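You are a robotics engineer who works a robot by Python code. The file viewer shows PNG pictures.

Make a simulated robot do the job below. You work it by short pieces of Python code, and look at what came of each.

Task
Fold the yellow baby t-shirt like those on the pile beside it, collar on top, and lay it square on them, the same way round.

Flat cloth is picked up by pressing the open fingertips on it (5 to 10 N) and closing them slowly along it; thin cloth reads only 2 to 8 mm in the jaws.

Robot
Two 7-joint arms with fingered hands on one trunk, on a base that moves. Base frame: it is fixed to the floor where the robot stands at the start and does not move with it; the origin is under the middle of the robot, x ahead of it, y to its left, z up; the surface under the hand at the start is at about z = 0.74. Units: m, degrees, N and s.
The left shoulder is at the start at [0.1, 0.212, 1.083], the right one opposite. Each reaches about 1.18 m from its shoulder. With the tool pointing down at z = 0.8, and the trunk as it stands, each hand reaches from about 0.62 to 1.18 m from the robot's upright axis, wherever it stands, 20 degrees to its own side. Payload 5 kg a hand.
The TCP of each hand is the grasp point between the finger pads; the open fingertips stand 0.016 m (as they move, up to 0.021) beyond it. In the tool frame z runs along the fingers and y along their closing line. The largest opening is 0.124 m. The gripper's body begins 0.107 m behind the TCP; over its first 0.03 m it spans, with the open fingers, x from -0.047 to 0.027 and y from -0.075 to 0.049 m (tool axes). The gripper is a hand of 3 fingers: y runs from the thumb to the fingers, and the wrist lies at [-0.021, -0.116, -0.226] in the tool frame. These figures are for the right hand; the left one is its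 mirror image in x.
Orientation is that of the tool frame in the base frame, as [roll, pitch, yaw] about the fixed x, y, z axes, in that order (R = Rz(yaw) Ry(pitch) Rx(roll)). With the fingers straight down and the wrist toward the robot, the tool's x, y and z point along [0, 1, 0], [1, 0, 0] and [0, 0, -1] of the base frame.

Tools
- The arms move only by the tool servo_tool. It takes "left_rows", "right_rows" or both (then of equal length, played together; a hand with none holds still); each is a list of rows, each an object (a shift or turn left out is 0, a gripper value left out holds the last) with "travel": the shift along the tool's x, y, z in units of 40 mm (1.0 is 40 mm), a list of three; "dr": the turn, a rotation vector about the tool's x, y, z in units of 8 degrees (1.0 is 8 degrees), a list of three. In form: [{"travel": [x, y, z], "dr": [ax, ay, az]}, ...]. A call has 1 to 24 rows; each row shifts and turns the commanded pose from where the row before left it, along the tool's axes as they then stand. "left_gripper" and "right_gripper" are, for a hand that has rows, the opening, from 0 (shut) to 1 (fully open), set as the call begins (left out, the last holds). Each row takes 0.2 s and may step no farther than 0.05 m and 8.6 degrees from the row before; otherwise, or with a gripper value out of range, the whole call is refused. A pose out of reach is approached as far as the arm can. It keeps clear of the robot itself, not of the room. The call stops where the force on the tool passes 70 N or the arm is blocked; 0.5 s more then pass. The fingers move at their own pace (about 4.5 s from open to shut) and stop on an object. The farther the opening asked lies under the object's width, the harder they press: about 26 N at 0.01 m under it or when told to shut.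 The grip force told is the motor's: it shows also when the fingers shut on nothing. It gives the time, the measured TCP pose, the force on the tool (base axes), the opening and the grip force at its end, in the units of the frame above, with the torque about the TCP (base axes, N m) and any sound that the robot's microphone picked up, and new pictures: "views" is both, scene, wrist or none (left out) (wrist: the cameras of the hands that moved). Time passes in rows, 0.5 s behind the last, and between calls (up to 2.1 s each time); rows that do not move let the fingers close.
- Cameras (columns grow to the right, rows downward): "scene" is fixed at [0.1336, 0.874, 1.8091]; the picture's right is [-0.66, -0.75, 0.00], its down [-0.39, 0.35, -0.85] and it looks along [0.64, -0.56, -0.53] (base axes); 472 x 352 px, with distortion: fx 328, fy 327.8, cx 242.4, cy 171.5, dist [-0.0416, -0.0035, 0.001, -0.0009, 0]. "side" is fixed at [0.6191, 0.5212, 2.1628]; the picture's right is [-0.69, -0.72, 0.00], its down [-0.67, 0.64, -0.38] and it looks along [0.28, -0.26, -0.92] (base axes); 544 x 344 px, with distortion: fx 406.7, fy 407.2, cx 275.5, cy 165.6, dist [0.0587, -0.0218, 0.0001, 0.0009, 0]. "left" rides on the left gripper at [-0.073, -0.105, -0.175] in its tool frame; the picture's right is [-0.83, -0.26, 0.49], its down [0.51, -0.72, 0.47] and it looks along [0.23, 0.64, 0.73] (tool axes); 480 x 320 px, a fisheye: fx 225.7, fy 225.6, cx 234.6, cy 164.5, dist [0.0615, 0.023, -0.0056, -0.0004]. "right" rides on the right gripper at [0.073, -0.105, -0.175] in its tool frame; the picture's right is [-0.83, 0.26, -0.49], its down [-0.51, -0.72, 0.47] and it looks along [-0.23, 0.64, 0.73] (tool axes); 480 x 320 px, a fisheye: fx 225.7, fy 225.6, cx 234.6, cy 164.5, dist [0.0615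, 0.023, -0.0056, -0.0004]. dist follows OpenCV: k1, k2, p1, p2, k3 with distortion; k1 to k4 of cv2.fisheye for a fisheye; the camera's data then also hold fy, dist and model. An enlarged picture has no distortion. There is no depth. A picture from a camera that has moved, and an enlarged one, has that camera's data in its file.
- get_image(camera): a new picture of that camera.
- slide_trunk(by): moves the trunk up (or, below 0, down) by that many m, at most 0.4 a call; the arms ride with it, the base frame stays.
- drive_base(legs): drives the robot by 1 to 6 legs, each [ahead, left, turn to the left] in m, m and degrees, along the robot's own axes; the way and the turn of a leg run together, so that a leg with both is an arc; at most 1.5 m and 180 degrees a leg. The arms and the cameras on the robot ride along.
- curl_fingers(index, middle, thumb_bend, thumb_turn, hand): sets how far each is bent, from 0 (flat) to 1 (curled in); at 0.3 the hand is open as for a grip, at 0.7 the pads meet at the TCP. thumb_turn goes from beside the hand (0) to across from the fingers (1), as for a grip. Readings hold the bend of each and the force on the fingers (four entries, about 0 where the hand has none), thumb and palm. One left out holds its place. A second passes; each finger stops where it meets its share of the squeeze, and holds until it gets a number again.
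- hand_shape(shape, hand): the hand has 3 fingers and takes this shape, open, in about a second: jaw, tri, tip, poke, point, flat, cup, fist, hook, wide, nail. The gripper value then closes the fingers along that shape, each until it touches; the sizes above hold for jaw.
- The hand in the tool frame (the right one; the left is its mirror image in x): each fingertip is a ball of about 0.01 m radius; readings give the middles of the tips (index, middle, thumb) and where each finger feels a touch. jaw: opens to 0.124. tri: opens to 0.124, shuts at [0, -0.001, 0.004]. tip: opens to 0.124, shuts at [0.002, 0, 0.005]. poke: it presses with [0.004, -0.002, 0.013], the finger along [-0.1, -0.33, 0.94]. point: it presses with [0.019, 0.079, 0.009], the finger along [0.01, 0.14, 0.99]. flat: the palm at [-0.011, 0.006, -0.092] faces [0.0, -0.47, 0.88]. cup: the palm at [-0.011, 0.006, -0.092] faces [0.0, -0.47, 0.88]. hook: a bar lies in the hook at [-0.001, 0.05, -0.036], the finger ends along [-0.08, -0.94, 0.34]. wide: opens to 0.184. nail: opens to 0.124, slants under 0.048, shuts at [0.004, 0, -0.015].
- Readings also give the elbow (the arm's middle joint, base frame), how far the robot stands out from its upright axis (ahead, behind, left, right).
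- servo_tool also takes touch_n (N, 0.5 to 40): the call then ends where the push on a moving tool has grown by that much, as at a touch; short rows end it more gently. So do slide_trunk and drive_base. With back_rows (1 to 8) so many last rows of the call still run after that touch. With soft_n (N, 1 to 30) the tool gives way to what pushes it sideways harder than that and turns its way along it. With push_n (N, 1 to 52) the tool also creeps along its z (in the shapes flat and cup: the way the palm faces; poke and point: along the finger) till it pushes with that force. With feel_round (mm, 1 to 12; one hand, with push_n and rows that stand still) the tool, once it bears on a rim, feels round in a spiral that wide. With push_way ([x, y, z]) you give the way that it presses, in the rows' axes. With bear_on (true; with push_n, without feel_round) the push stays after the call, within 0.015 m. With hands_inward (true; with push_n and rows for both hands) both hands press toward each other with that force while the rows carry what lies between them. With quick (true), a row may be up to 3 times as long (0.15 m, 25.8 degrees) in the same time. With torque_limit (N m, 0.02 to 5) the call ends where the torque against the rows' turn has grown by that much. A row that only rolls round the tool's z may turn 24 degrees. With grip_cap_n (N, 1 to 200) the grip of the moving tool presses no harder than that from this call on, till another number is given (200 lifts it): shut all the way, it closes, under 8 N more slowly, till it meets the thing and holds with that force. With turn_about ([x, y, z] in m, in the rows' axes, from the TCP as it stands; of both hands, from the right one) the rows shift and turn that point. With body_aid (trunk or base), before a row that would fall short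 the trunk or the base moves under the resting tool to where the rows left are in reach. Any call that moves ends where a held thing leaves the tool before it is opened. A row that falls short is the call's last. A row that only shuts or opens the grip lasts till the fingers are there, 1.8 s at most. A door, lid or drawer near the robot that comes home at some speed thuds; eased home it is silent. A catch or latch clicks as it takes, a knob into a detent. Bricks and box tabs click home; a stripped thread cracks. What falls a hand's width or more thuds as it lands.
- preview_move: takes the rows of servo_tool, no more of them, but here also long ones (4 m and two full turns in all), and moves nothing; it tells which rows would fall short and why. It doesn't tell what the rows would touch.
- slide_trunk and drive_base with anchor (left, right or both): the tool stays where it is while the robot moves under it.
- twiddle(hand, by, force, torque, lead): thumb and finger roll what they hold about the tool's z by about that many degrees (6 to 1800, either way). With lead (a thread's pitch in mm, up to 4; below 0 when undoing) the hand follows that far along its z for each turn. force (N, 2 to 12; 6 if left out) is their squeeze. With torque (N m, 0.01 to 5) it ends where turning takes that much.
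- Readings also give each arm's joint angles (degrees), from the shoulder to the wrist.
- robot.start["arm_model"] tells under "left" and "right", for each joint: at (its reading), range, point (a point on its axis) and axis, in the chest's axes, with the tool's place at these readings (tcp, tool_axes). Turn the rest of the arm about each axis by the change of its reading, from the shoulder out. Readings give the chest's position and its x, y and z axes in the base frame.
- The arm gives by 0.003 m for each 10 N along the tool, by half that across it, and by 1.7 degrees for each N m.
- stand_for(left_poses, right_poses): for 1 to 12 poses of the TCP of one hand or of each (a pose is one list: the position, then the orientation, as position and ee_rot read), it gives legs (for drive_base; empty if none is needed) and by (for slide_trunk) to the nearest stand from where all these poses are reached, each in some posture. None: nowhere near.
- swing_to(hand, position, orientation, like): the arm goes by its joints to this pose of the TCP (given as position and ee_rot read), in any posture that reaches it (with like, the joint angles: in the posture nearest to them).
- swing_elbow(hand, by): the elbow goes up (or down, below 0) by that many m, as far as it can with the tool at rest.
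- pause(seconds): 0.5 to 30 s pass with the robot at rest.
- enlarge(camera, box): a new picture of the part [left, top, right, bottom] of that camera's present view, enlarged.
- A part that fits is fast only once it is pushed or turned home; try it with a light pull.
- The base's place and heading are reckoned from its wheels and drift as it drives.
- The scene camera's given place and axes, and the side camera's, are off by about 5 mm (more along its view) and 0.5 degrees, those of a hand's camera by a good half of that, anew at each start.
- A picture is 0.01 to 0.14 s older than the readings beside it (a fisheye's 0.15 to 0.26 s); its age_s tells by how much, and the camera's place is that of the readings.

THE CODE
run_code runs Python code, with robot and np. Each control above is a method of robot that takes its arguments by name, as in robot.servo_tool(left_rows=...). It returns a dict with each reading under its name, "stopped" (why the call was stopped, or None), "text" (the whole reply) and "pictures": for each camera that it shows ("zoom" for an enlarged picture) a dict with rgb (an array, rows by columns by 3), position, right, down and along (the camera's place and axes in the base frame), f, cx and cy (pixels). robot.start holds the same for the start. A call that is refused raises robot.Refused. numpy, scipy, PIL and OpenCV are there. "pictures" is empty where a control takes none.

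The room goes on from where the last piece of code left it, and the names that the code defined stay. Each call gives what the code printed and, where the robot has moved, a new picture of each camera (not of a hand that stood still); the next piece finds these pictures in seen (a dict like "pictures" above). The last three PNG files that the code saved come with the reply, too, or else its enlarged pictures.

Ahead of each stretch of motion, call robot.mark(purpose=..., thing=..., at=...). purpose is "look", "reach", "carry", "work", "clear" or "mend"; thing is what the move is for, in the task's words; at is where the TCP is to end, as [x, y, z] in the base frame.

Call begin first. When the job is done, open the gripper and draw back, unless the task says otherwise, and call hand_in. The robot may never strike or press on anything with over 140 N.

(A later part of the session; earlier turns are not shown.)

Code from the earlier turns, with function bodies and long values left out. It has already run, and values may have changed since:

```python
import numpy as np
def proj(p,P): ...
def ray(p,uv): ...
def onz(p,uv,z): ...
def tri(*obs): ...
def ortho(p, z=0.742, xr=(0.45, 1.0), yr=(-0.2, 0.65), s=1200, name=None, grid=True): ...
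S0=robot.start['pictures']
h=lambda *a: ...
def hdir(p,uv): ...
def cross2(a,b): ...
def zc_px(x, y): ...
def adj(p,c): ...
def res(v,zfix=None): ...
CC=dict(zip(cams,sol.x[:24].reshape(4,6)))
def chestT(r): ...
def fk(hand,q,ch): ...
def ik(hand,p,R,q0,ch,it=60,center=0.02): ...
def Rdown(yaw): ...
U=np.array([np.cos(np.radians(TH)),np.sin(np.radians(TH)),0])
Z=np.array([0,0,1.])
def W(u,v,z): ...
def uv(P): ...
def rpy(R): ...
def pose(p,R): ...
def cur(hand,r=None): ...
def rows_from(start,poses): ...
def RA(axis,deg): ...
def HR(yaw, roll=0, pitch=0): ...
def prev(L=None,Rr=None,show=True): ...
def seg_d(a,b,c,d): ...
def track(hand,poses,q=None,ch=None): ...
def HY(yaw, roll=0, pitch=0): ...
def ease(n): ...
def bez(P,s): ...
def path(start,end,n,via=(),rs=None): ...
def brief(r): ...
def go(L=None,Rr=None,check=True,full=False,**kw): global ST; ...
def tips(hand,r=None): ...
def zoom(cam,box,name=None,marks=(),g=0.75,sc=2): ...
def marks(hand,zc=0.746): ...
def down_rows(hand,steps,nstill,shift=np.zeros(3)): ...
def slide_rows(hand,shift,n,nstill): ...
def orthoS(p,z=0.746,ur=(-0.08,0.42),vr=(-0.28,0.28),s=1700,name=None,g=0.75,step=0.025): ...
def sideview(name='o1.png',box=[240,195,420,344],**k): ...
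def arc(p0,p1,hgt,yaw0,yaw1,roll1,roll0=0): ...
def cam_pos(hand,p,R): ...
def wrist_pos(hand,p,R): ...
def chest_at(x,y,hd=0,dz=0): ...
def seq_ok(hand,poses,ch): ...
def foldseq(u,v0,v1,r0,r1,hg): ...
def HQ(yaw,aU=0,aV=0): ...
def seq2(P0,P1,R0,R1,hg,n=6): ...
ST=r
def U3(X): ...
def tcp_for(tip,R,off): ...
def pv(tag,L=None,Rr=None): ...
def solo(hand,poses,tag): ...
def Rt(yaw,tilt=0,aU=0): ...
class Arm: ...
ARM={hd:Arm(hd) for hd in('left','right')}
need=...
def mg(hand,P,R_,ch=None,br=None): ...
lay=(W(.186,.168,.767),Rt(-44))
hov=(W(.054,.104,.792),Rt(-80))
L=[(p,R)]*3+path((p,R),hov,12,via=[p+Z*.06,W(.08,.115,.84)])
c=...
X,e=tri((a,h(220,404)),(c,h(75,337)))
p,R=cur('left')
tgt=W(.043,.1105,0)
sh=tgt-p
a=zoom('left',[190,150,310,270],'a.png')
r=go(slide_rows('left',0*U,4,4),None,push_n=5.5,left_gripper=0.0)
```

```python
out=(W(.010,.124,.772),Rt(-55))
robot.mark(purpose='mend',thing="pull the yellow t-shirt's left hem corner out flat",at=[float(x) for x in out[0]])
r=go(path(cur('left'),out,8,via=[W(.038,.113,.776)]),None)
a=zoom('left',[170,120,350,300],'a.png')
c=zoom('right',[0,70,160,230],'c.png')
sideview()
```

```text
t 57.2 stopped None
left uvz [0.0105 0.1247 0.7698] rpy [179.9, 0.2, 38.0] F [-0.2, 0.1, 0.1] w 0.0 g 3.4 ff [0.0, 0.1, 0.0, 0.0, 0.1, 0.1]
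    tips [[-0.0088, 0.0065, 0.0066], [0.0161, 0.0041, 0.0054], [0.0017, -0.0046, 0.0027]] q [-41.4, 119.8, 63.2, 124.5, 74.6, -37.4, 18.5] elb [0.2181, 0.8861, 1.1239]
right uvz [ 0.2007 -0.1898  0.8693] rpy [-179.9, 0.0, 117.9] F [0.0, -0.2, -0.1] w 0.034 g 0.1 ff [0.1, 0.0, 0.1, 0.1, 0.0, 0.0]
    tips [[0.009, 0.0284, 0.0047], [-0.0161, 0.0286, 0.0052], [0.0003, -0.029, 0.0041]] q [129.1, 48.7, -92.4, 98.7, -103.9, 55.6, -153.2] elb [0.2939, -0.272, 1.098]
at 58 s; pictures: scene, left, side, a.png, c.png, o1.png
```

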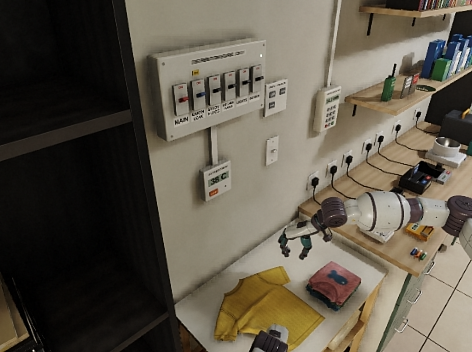

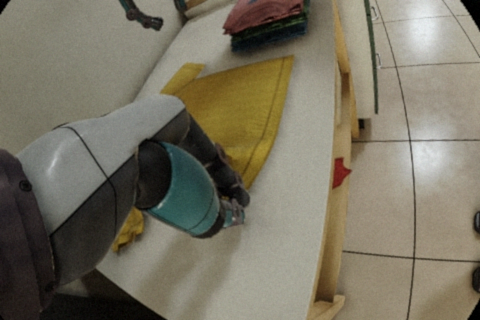

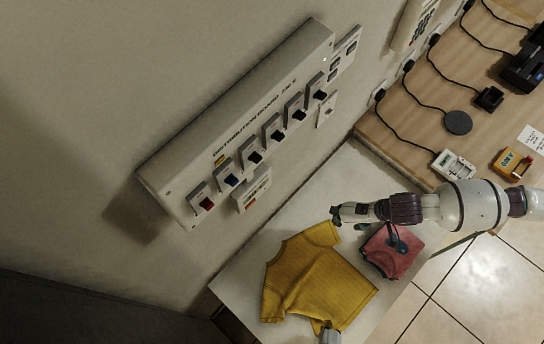

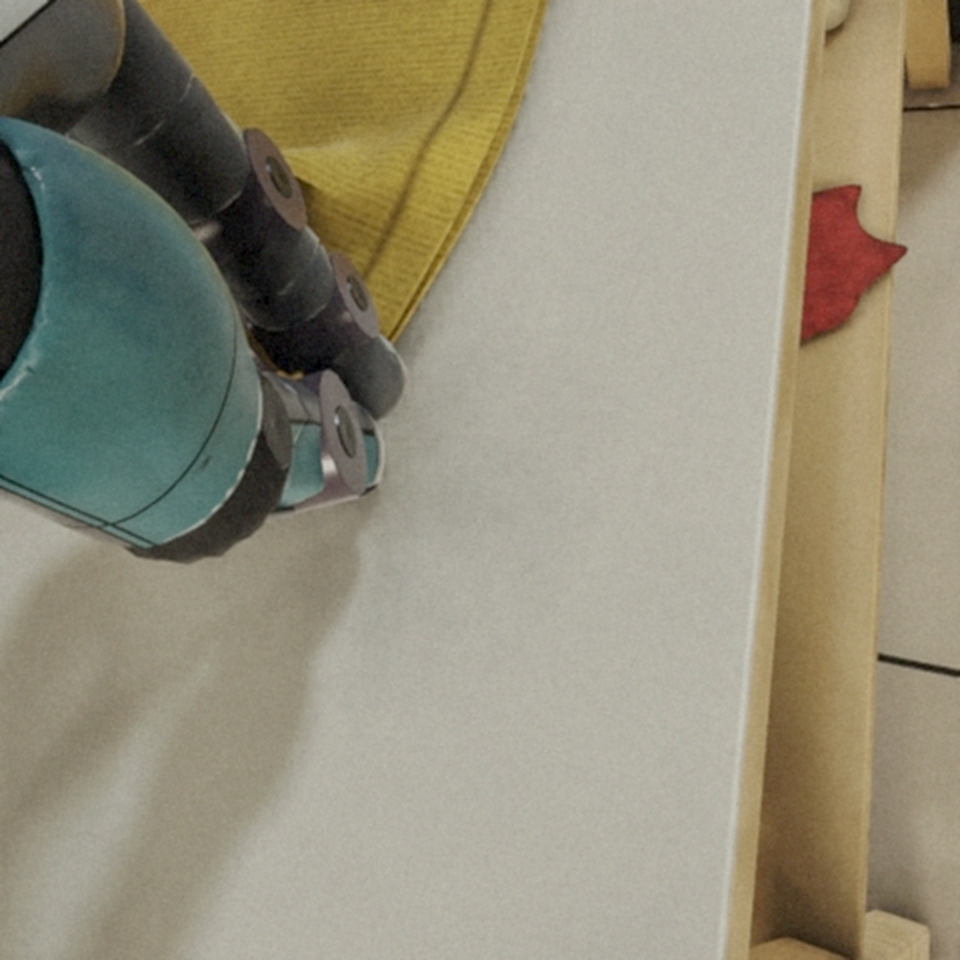

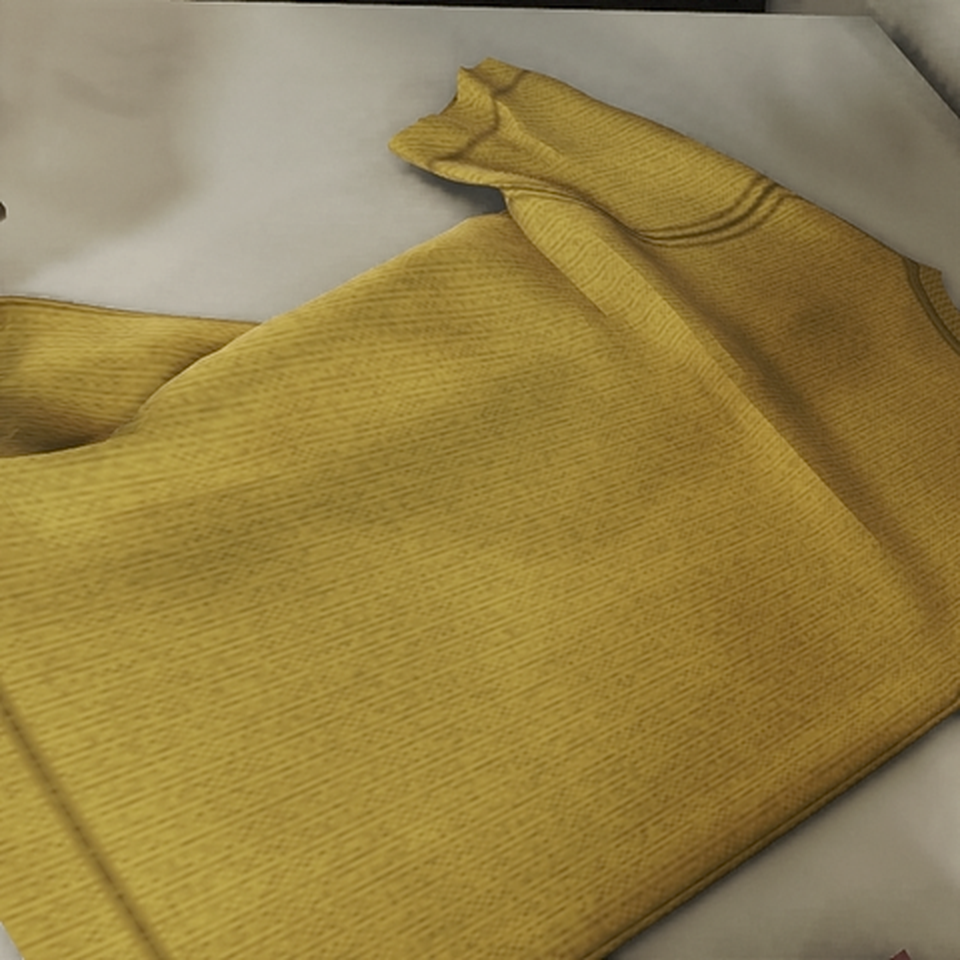

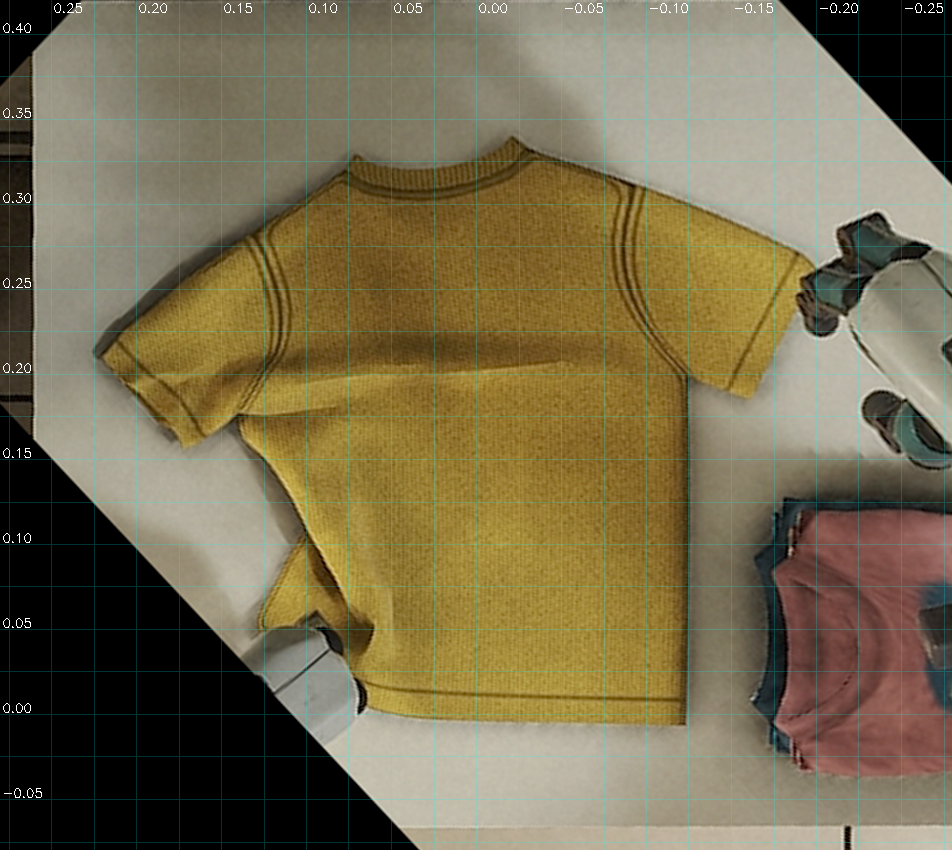

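```python
parkL=(W(-.12,.33,.90),Rt(-20))
for yaw,r0 in[(40,-40),(30,-40),(20,-35),(10,-30)]:
    P0=W(.195,.195,.76);R0=HY(yaw,r0)
    print(yaw,r0,'wrist',wrist_pos('right',P0,R0).round(3),'cam',cam_pos('right',P0,R0).round(3),mg('right',P0,R0))
    solo('right',[(W(.195,.15,.84),HY(yaw,r0*.6)),(P0,R0),(W(.23,.195,.775),HY(yaw-8,r0)),(W(.23,.13,.85),HY(yaw*.5,0)),(W(.23,.07,.87),HY(0,35)),(W(.23,.0,.83),HY(-10,60)),(W(.23,-.02,.80),HY(-15,75))],'   R P+')
for r0 in(-45,):
    solo('right',[(W(.035,.12,.82),HY(0,-30)),(W(.035,.12,.76),HY(0,r0)),(W(.035,.09,.80),HY(0,10)),(W(.035,.05,.795),HY(0,50)),(W(.035,.035,.785),HY(0,72))],'R hem P+')
```

```text
40 -40 wrist [0.499 0.514 0.947] cam [0.48  0.55  0.847] (22, [129.0, -1.0, -110.0, 86.0, -141.0, 72.0, -132.0], [0.43, 0.1, 1.1])
   R P+ ['left hand would fall short: row 1, 2, 3, 4, 5, 6, 7, 8 (row 1: joint 4 at its end; short by 0.02 m and 3.0 degrees']
30 -40 wrist [0.504 0.544 0.947] cam [0.492 0.582 0.847] (20, [126.0, -3.0, -106.0, 82.0, -141.0, 82.0, -130.0], [0.43, 0.12, 1.07])
   R P+ ['left hand would fall short: row 1, 2, 3, 4, 5, 6, 7, 8 (row 1: joint 4 at its end; short by 0.02 m and 3.0 degrees']
20 -35 wrist [0.521 0.557 0.957] cam [0.513 0.605 0.861] (19, [120.0, -4.0, -98.0, 78.0, -143.0, 89.0, -129.0], [0.42, 0.13, 1.03])
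   R P+ ['left hand would fall short: row 1, 2, 3, 4, 5, 6, 7, 8 (row 1: joint 4 at its end; short by 0.02 m and 3.0 degrees']
10 -30 wrist [0.538 0.565 0.966] cam [0.536 0.622 0.875] (18, [117.0, -5.0, -93.0, 74.0, -143.0, 94.0, -124.0], [0.42, 0.14, 1.01])
   R P+ ['left hand would fall short: row 1, 2, 3, 4, 5, 6, 7, 8 (row 1: joint 4 at its end; short by 0.02 m and 3.0 degrees']
R hem P+ ['left hand would fall short: row 1, 2, 3, 4, 5, 6 (row 1: joint 4 at its end; short by 0.02 m and 3.0 degrees', 'right hand would fall short: row 3 (row 3: the arm would meet the other arm; short by 0.01 m and 3.0 degrees']
at 58 s; pictures: scene, side
```

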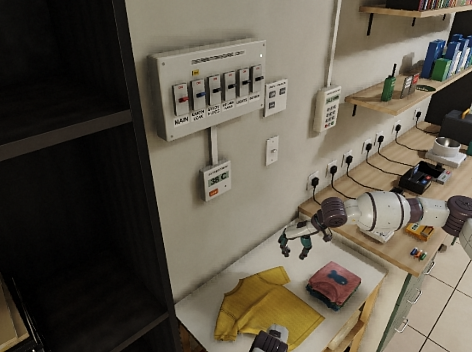

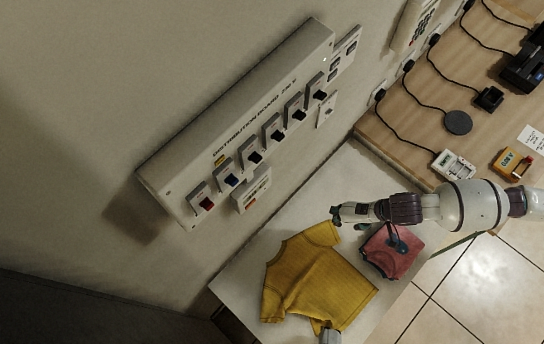

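```python
ch=chestT(ST)
for n,ps in list(need['left'].items())+[('hemL end',(W(.005,.03,.78),Rt(-60,0,60))),('slR P+',(W(.22,-.19,.76),HY(0,35))),('slR P+ end',(W(.22,.03,.80),HY(0,-70))),('hemR P',(W(.035,-.12,.76),HY(0,20))),('hemR end',(W(.035,-.03,.79),HY(0,-70)))]:
    print(n,mg('left',*ps)[0],mg('left',*ps,br=(False,False)))
lift=(W(0.0,.15,.85),Rt(-45))
Q,E=ARM['left'].sols(*lift,ch,n=180);i=np.argmin(np.abs(Q-np.array(ST['left_joint angles'])).sum(1));qa=Q[i];print(qa.round(0))
out_=[]
for P in([.44,.72,.90],[.42,.78,.90],[.44,.68,.92]):
  for yaw in(-40,-20):
    R_=Rt(yaw);Q,E=ARM['left'].sols(np.array(P),R_,ch,n=72)
    for q,e in zip(Q,E):
        if q[1]<80 and q[5]<0 and np.minimum(q-ARM['left'].rg[:,0],ARM['left'].rg[:,1]-q).min()>12 and q[0]>0:
            T=[fk('left',qa+(q-qa)*s,ch) for s in np.linspace(0,1,9)]
            out_.append((round(max(seg_d(t[0],t[0],lift[0],np.array(P)) for t in T),3),P,yaw,q.round(0).tolist(),e.round(2).tolist(),'maxx %.2f minz %.2f'%(max(t[0][0] for t in T),min(t[0][2] for t in T))))
out_.sort(key=lambda t:t[0])
for t in out_[:10]:print(t)
```

```text
sl -8 (41, [129.0, 24.0, -101.0, 86.0, 75.0, -71.0, 9.0], [0.41, 0.65, 1.1])
sl0 16 (50, [105.0, 48.0, -67.0, 94.0, 83.0, -62.0, -11.0], [0.28, 0.82, 0.97])
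hemR0 -2 (37, [107.0, 30.0, -78.0, 107.0, 83.0, -61.0, -15.0], [0.36, 0.7, 0.95])
hemR1 11 (34, [65.0, 37.0, -31.0, 110.0, 101.0, -61.0, -50.0], [0.17, 0.76, 0.75])
half0 4 (60, [110.0, 37.0, -79.0, 82.0, 58.0, -52.0, 61.0], [0.34, 0.75, 0.98])
half1 4 (4, [53.0, 39.0, -44.0, 140.0, -17.0, -75.0, 78.0], [0.09, 0.77, 0.72])
c0 4 (15, [104.0, 37.0, -78.0, 129.0, 37.0, -99.0, 86.0], [0.33, 0.75, 0.93])
c1 -8 (44, [106.0, 23.0, -69.0, 100.0, 83.0, -69.0, -16.0], [0.39, 0.64, 0.94])
hemL end -12 (25, [144.0, 13.0, -122.0, 108.0, 83.0, -86.0, 27.0], [0.41, 0.56, 1.21])
slR P+ -40 (16, [121.0, -7.0, -99.0, 62.0, 44.0, -98.0, 61.0], [0.42, 0.39, 1.03])
slR P+ end 14 (48, [67.0, 33.0, -28.0, 96.0, 74.0, -39.0, 47.0], [0.19, 0.73, 0.75])
hemR P -20 (27, [143.0, 5.0, -119.0, 107.0, 65.0, -86.0, 103.0], [0.42, 0.5, 1.2])
hemR end 15 (21, [51.0, 37.0, -30.0, 123.0, 47.0, -37.0, 74.0], [0.09, 0.76, 0.71])
[-33. 115.  66. 130.  76. -46.  29.]
(np.float64(0.029), [0.44, 0.68, 0.92], -20, [32.0, 79.0, 20.0, 129.0, 79.0, -74.0, 20.0], [-0.02, 0.96, 1.0], 'maxx 0.49 minz 0.85')
(np.float64(0.03), [0.44, 0.68, 0.92], -20, [38.0, 75.0, 17.0, 129.0, 77.0, -79.0, 19.0], [-0.01, 0.95, 0.97], 'maxx 0.49 minz 0.85')
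(np.float64(0.031), [0.44, 0.68, 0.92], -40, [36.0, 79.0, 16.0, 124.0, 92.0, -72.0, -5.0], [-0.01, 0.96, 1.0], 'maxx 0.49 minz 0.85')
(np.float64(0.031), [0.44, 0.68, 0.92], -20, [42.0, 71.0, 15.0, 129.0, 75.0, -83.0, 18.0], [0.0, 0.94, 0.94], 'maxx 0.49 minz 0.85')
(np.float64(0.032), [0.44, 0.68, 0.92], -40, [41.0, 75.0, 14.0, 124.0, 90.0, -77.0, -5.0], [-0.0, 0.95, 0.97], 'maxx 0.49 minz 0.85')
(np.float64(0.033), [0.44, 0.72, 0.9], -20, [8.0, 80.0, 40.0, 127.0, 81.0, -68.0, 14.0], [-0.05, 0.96, 1.02], 'maxx 0.49 minz 0.85')
(np.float64(0.034), [0.44, 0.68, 0.92], -40, [44.0, 71.0, 14.0, 124.0, 88.0, -82.0, -5.0], [0.01, 0.94, 0.94], 'maxx 0.49 minz 0.85')
(np.float64(0.036), [0.44, 0.72, 0.9], -20, [20.0, 76.0, 31.0, 127.0, 79.0, -73.0, 14.0], [-0.04, 0.96, 0.98], 'maxx 0.49 minz 0.85')
(np.float64(0.036), [0.44, 0.68, 0.92], -20, [45.0, 66.0, 15.0, 129.0, 74.0, -88.0, 17.0], [0.02, 0.93, 0.91], 'maxx 0.49 minz 0.85')
(np.float64(0.038), [0.44, 0.72, 0.9], -40, [25.0, 77.0, 26.0, 121.0, 93.0, -73.0, -11.0], [-0.03, 0.96, 0.98], 'maxx 0.49 minz 0.85')
at 58 s; pictures: none, as the robot has not moved
```

```python
park=[.44,.70,.92]
robot.mark(purpose='clear',thing="left hand aside, to make room at the yellow t-shirt's left sleeve",at=park)
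r=go(path(cur('left'),lift,5,via=[W(.008,.128,.81)]),None,left_gripper=0.3)
r=robot.swing_to(hand='left',position=park,orientation=[float(x) for x in rpy(Rt(-30))],like=[50,64,10,126,80,-88,5]);ST=r;brief(r)
ps=sideview()
```

```text
t 59.1 stopped None
left uvz [0.     0.1497 0.85  ] rpy [-179.9, -0.1, 47.9] F [0.0, 0.1, -0.1] w 0.0381 g 0.0 ff [0.0, 0.0, 0.1, 0.0, 0.0, 0.0]
    tips [[-0.0086, 0.0288, 0.0054], [0.0159, 0.0278, 0.005], [0.0001, -0.0298, 0.0026]] q [-33.8, 115.0, 66.1, 129.7, 75.6, -46.6, 28.8] elb [0.1779, 0.907, 1.1481]
right uvz [ 0.2006 -0.1898  0.8694] rpy [-179.9, 0.0, 117.9] F [0.0, -0.2, 0.2] w 0.034 g 0.2 ff [0.1, 0.0, 0.0, 0.0, 0.0, 0.0]
    tips [[0.009, 0.0284, 0.0047], [-0.0161, 0.0286, 0.0052], [0.0003, -0.029, 0.0041]] q [129.1, 48.7, -92.4, 98.7, -103.9, 55.6, -153.2] elb [0.2939, -0.272, 1.098]
t 63.2 stopped None
left uvz [-0.0264  0.4083  0.9205] rpy [-179.8, 0.1, 62.8] F [-0.3, 0.0, 0.0] w 0.0381 g 0.0 ff [0.1, 0.0, 0.0, 0.1, 0.0, 0.1]
    tips [[-0.0086, 0.0288, 0.0054], [0.0159, 0.0278, 0.005], [0.0001, -0.0298, 0.0026]] q [27.1, 78.6, 25.2, 124.9, 86.9, -72.7, 4.4] elb [-0.0259, 0.9598, 1.0001]
right uvz [ 0.2005 -0.1904  0.8696] rpy [-179.9, 0.0, 117.9] F [0.1, -0.1, -0.1] w 0.034 g 0.2 ff [0.0, 0.0, 0.0, 0.1, 0.1, 0.0]
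    tips [[0.009, 0.0284, 0.0047], [-0.0161, 0.0286, 0.0052], [0.0003, -0.029, 0.0041]] q [128.7, 48.8, -92.0, 98.7, -104.1, 55.8, -153.2] elb [0.293, -0.2729, 1.097]
at 63 s; pictures: scene, left, side, o1.png
```

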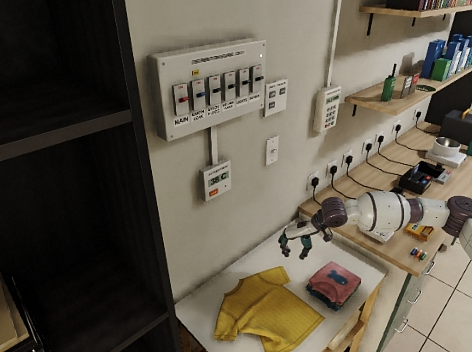

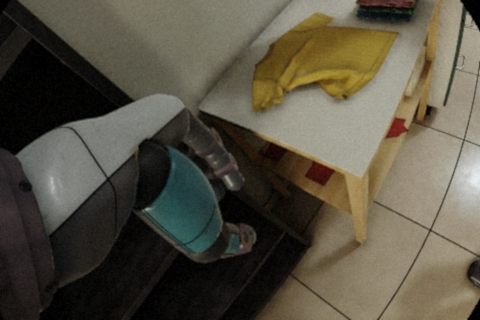

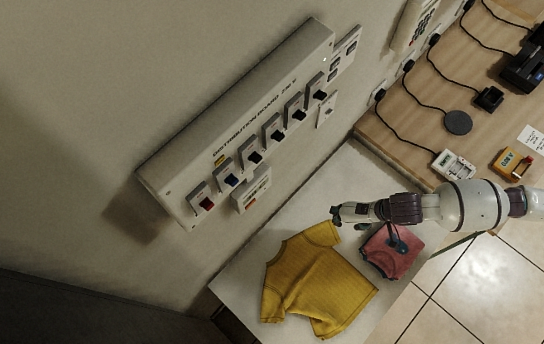

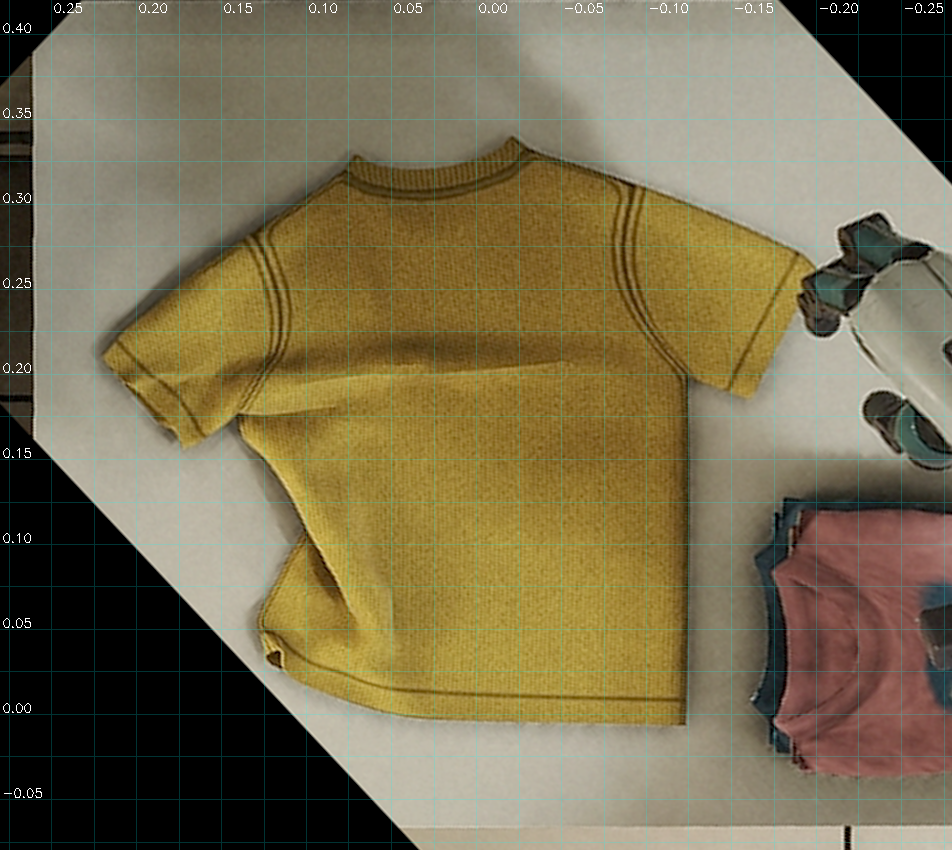

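```python
a=zoom('left',[240,30,370,120],'a.png')
b=adj(zoom('side',[252,270,352,344],'b.png'),CC['side'])
c=zoom('scene',[205,290,305,352],'c.png');c=adj(c,CC['scene'])
```

```text
at 63 s; pictures: a.png, b.png, c.png
```

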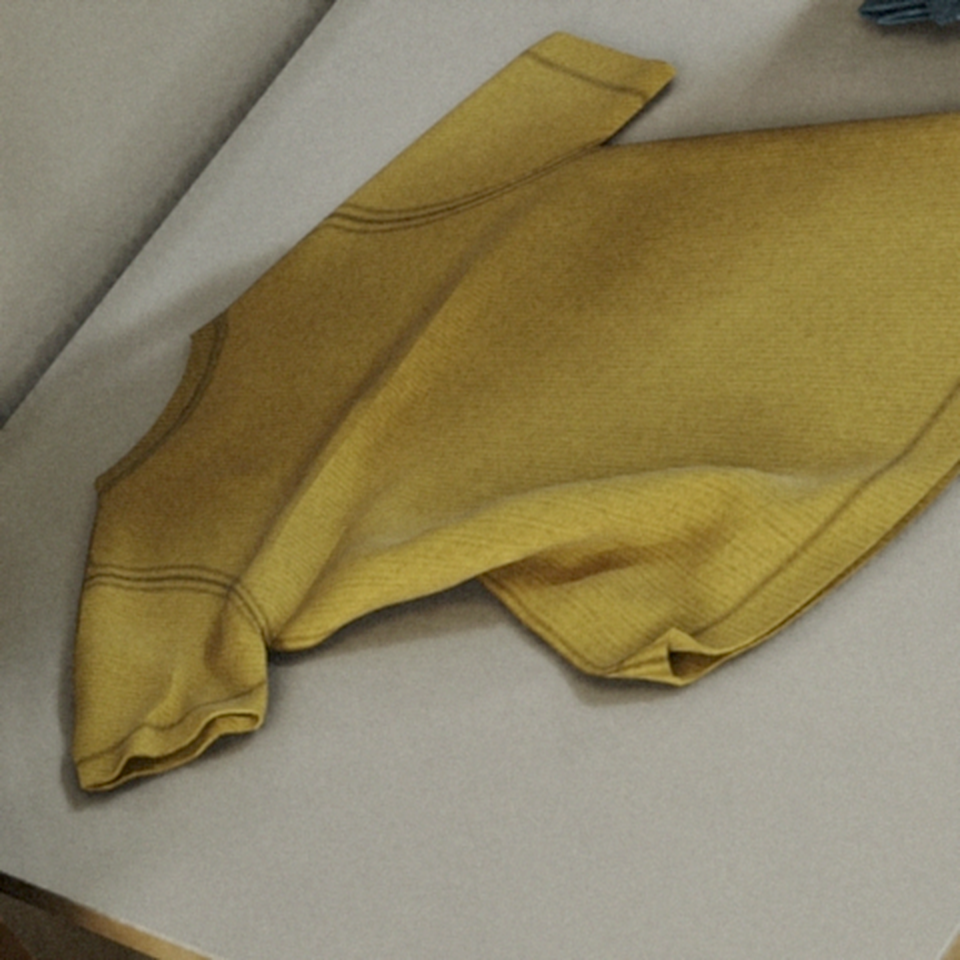

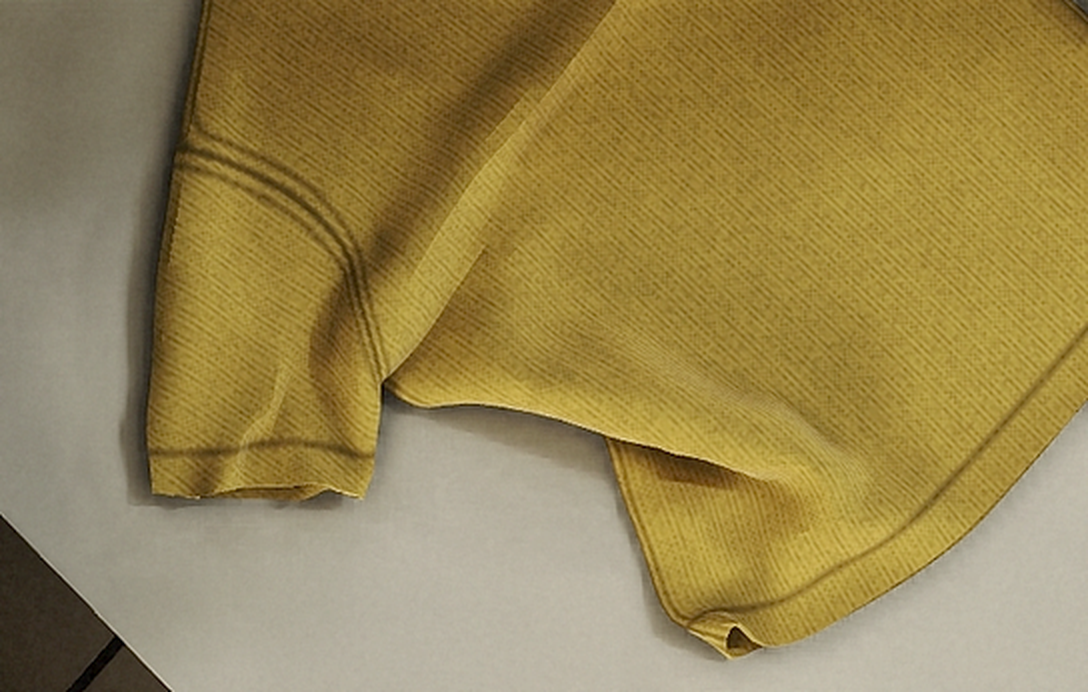

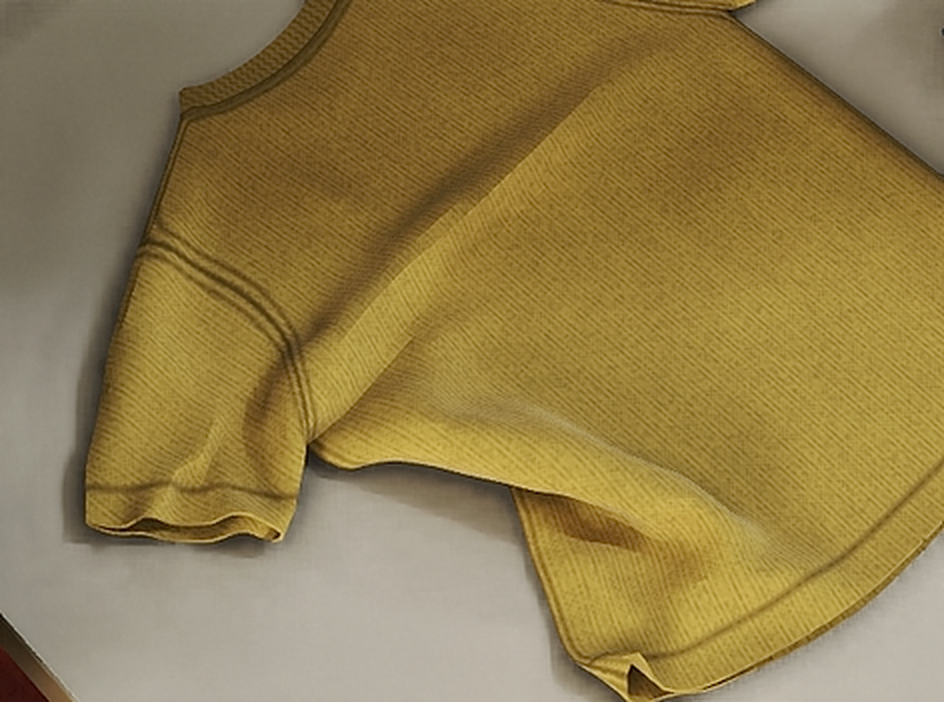

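```python
for n,ob in {'tip':[(a,(84,788)),(b,(153,493)),(c,(87,524))],'near':[(a,(260,722)),(b,(362,498)),(c,(280,541))],'pit':[(a,(269,648)),(b,(384,386)),(c,(308,445))],
 'corner top':[(a,(674,628)),(b,(732,624)),(c,(637,653))],'corner':[(a,(672,682)),(b,(727,658)),(c,(630,698))],'side kink':[(a,(592,674)),(b,(682,624)),(c,(581,662))],'cross':[(a,(478,579)),(b,(607,437))]}.items():
    X,e=tri(*[(p,h(*q)) for p,q in ob]);print(n,U3(X),e)
print('shelf foot',onz(seen['left'],(311,244),0.0).round(3),'dir',hdir(seen['left'],(311,244)),cross2(hdir(S0['scene'],h(300,330)),hdir(seen['left'],(311,244))))
for yl in(-20,-30):
  for yr in(60,72):
    L=[(W(.19,.17,.84),Rt(yl)),(W(.19,.19,.76),Rt(yl)),(W(.225,.185,.775),Rt(yl-10)),(W(.225,.14,.84),Rt(yl-15,0,15)),(W(.225,.06,.86),Rt(-50,0,35)),(W(.225,-.02,.785),Rt(-60,0,55))]
    Rr=[(W(.04,.0,.84),Rt(yr)),(W(.042,.115,.76),Rt(yr)),(W(.012,.125,.77),Rt(yr)),(W(.012,.11,.79),Rt(yr,0,5)),(W(.012,.07,.80),Rt(yr,0,15)),(W(.012,.03,.775),Rt(yr,0,25))]
    pv('%d %d'%(yl,yr),L,Rr);print('   wrists',wrist_pos('left',*L[1]).round(3),wrist_pos('left',*L[2]).round(3),wrist_pos('right',*Rr[-1]).round(3))
```

```text
tip [0.2072 0.2176 0.7539] [0.0059, 0.0028, 0.0035]
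near [0.1544 0.1713 0.7537] [0.0052, 0.0019, 0.004]
pit [0.1733 0.1395 0.7538] [0.0054, 0.002, 0.0037]
corner top [0.0355 0.1151 0.764 ] [0.0063, 0.0041, 0.003]
corner [0.0304 0.1242 0.7534] [0.0045, 0.0026, 0.0025]
side kink [0.05   0.1283 0.7574] [0.0026, 0.0011, 0.003]
cross [0.1067 0.0995 0.7613] [0.0024, 0.0024]
shelf foot [0.611 0.667 0.   ] dir (array([0.314 , 0.6825]), array([ 0.99855115, -0.05381083])) [0.61920597 0.66605279]
-20 60 ['every row is in reach']
   wrists [0.563 0.547 0.986] [0.609 0.561 1.001] [0.469 0.126 0.933]
-20 72 ['right hand would fall short: row 1, 2, 5, 6 (row 1: joint 7 at its end; short by 0.1 m and 19.0 degrees']
   wrists [0.563 0.547 0.986] [0.609 0.561 1.001] [0.493 0.122 0.93 ]
-30 60 ['every row is in reach']
   wrists [0.574 0.564 0.986] [0.623 0.577 1.001] [0.469 0.126 0.933]
-30 72 ['right hand would fall short: row 1, 2, 5, 6 (row 1: joint 7 at its end; short by 0.1 m and 19.0 degrees']
   wrists [0.574 0.564 0.986] [0.623 0.577 1.001] [0.493 0.122 0.93 ]
at 63 s; pictures: scene, side
```

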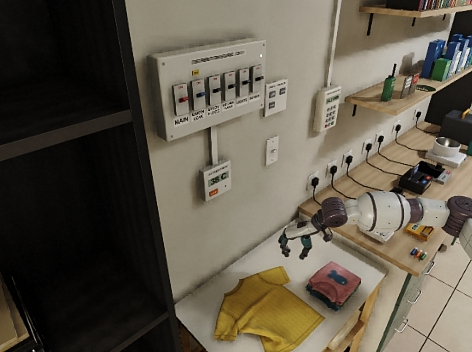

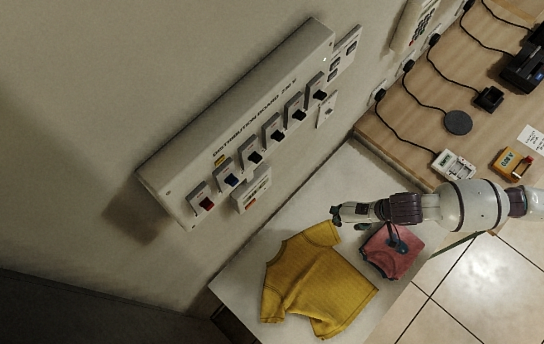

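```python
pL=(W(.198,.188,.790),Rt(-34));pR=(W(.040,.114,.792),Rt(60))
L=path(cur('left'),pL,16,via=[np.array([.50,.53,.90]),W(.19,.18,.85)])
Rr=path(cur('right'),pR,16,via=[W(.06,-.05,.89),W(.04,.10,.85)])
robot.mark(purpose='reach',thing="yellow t-shirt's left cuff and left hem corner",at=[float(x) for x in pL[0]])
r=go(L,Rr,left_gripper=0.31,right_gripper=0.3)
if r:
    mk=lambda hd:[(t,'cyan') for t in tips(hd)]+[(np.r_[t[:2],0.746],'red') for t in tips(hd)]
    a=zoom('left',[190,150,330,290],'a.png',marks=mk('left'))
    b=zoom('right',[150,150,290,290],'b.png',marks=mk('right'))
```

```text
t 66.8 stopped None
left uvz [0.199  0.1882 0.7908] rpy [179.9, -0.1, 59.4] F [-0.2, 0.0, 0.0] w 0.0381 g 0.1 ff [0.1, 0.1, 0.0, 0.0, 0.0, 0.0]
    tips [[-0.0086, 0.0288, 0.0054], [0.0159, 0.0278, 0.005], [0.0001, -0.0298, 0.0026]] q [-23.7, 136.4, 38.3, 100.8, 89.7, -22.8, 26.5] elb [0.2817, 0.8012, 1.2389]
right uvz [0.0398 0.1134 0.7924] rpy [-180.0, 0.1, 153.1] F [-0.2, -0.2, 0.2] w 0.034 g 0.1 ff [0.0, 0.0, 0.1, 0.1, 0.0, 0.0]
    tips [[0.009, 0.0284, 0.0047], [-0.0161, 0.0286, 0.0052], [0.0003, -0.029, 0.0041]] q [123.7, 28.5, -95.0, 110.0, -108.8, 50.3, -155.7] elb [0.3889, -0.1341, 1.0591]
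at 67 s; pictures: scene, right, left, side, a.png, b.png
```

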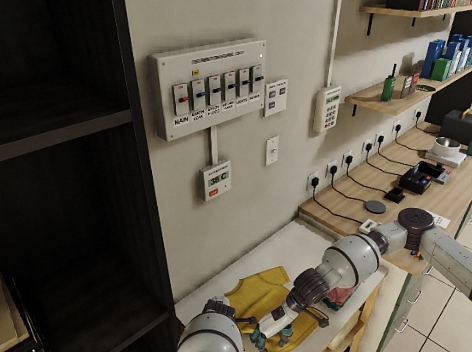

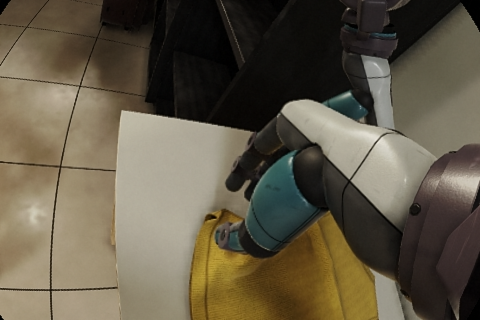

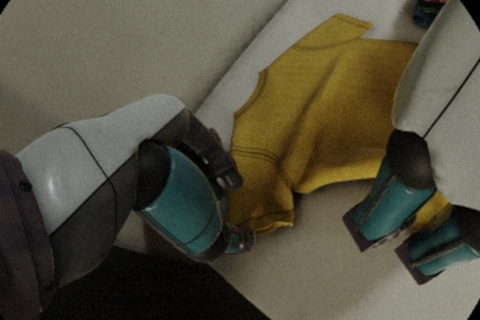

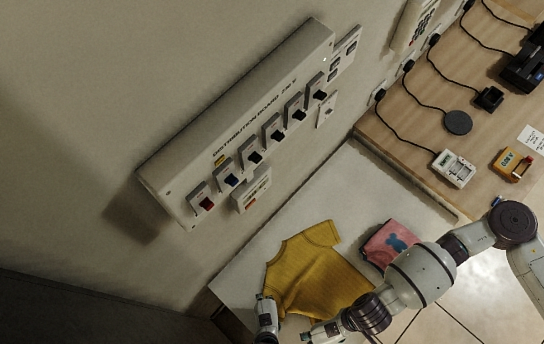

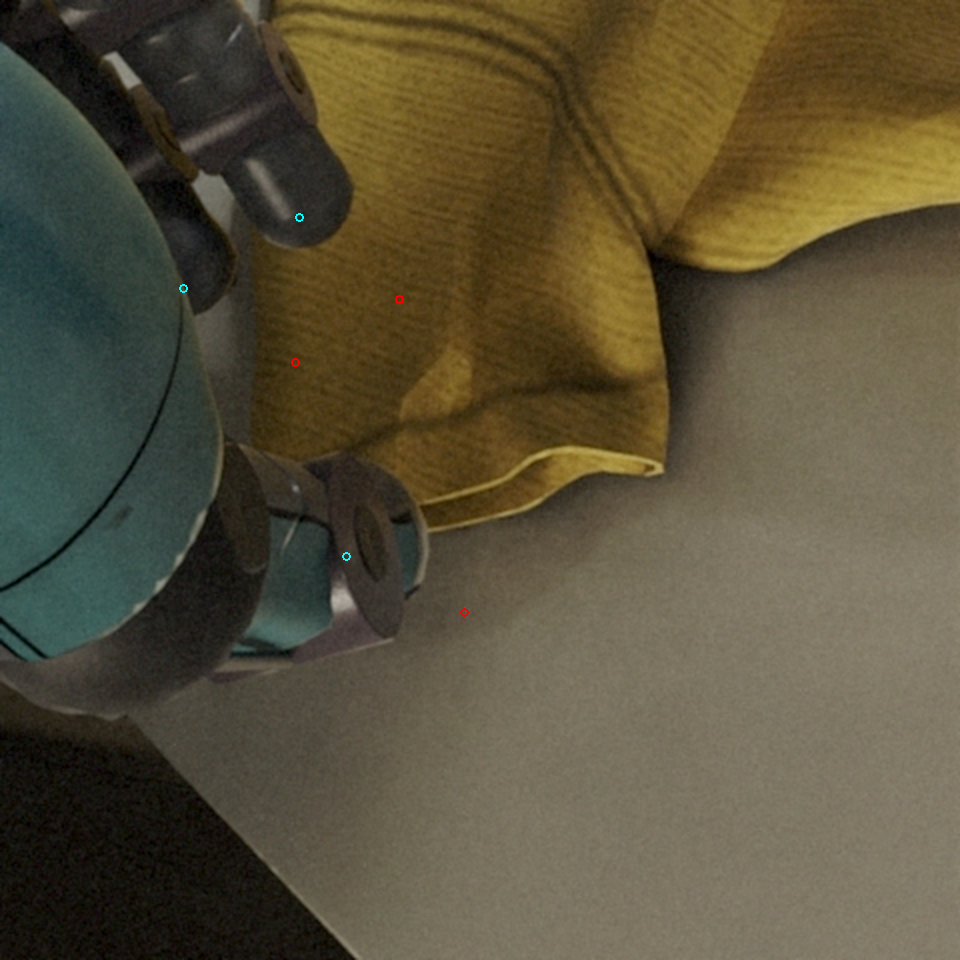

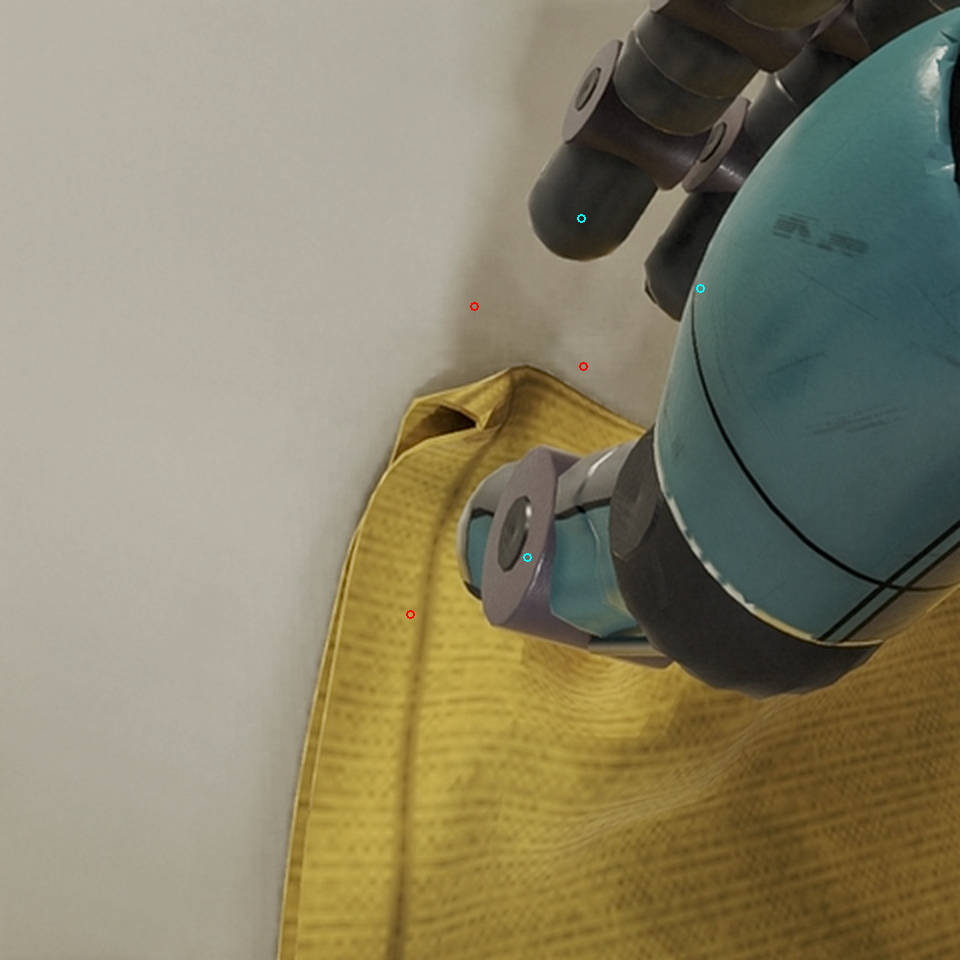

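```python
robot.mark(purpose='reach',thing="pinch the yellow t-shirt's left cuff and left hem corner by their edges",at=[float(x) for x in W(.198,.188,.759)])
yL=cur('left')[1][:,1];yR=cur('right')[1][:,1]
r=go(down_rows('left',[.005,.006,.004],8,shift=-0.001*U),down_rows('right',[.005,.007,.005],8,shift=0.003*U),push_n=6)
a=zoom('left',[190,150,310,270],'a.png')
r=go(slide_rows('left',0.012*yL*[1,1,0],7,4),slide_rows('right',-0.004*yR*[1,1,0],7,4),push_n=6,left_gripper=0.0,right_gripper=0.0)
a=zoom('left',[190,150,310,270],'b.png')
b=zoom('right',[170,150,290,270],'c.png')
```

```text
t 69.5 stopped None
left uvz [0.1981 0.1881 0.7594] rpy [179.5, -0.2, 59.4] F [-0.4, -0.5, 6.1] w 0.0392 g 0.1 ff [0.0, 0.0, 0.0, 0.0, 0.0, 0.0]
    tips [[-0.0082, 0.029, 0.0047], [0.0161, 0.0295, 0.0056], [0.0001, -0.0298, 0.0026]] q [-26.2, 137.2, 37.3, 100.4, 84.1, -19.9, 31.4] elb [0.2921, 0.796, 1.2258]
right uvz [0.0424 0.1145 0.7587] rpy [-179.9, 0.2, 153.1] F [0.7, -0.1, 5.0] w 0.0373 g 0.2 ff [0.6, 0.0, 0.0, 0.0, 0.0, 0.0]
    tips [[0.009, 0.0284, 0.0047], [-0.0161, 0.0286, 0.0052], [-0.0004, -0.0295, 0.0031]] q [121.2, 28.0, -96.2, 108.7, -111.6, 48.9, -155.8] elb [0.389, -0.13, 1.0389]
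  > right_touch: [[0.0141, 0.0291, 0.0169], -, -]
t 71.9 stopped None
left uvz [0.2082 0.1818 0.7594] rpy [179.8, -0.1, 59.5] F [-1.2, 0.7, 5.8] w 0.0 g 26.1 ff [0.0, 0.0, 0.1, 0.0, 0.3, 0.0]
    tips [[-0.0083, 0.0046, 0.0047], [0.015, 0.0023, 0.004], [0.0004, -0.0144, 0.0042]] q [-27.0, 138.5, 38.0, 98.5, 87.0, -20.3, 29.2] elb [0.3001, 0.788, 1.2239]
right uvz [0.0404 0.1105 0.7588] rpy [-179.9, 0.1, 153.1] F [-1.0, -0.9, 5.6] w 0.0 g 25.6 ff [0.0, 0.0, 0.1, 0.1, 0.3, 0.1]
    tips [[0.0083, 0.0031, 0.0046], [-0.0159, 0.0, 0.004], [-0.0009, -0.0133, 0.0042]] q [121.1, 28.5, -96.1, 109.2, -111.7, 48.9, -155.8] elb [0.387, -0.1341, 1.039]
  > right_touch: [-, -, [0.0026, -0.0193, 0.017]]
at 72 s; pictures: scene, right, left, side, a.png, b.png, c.png
```

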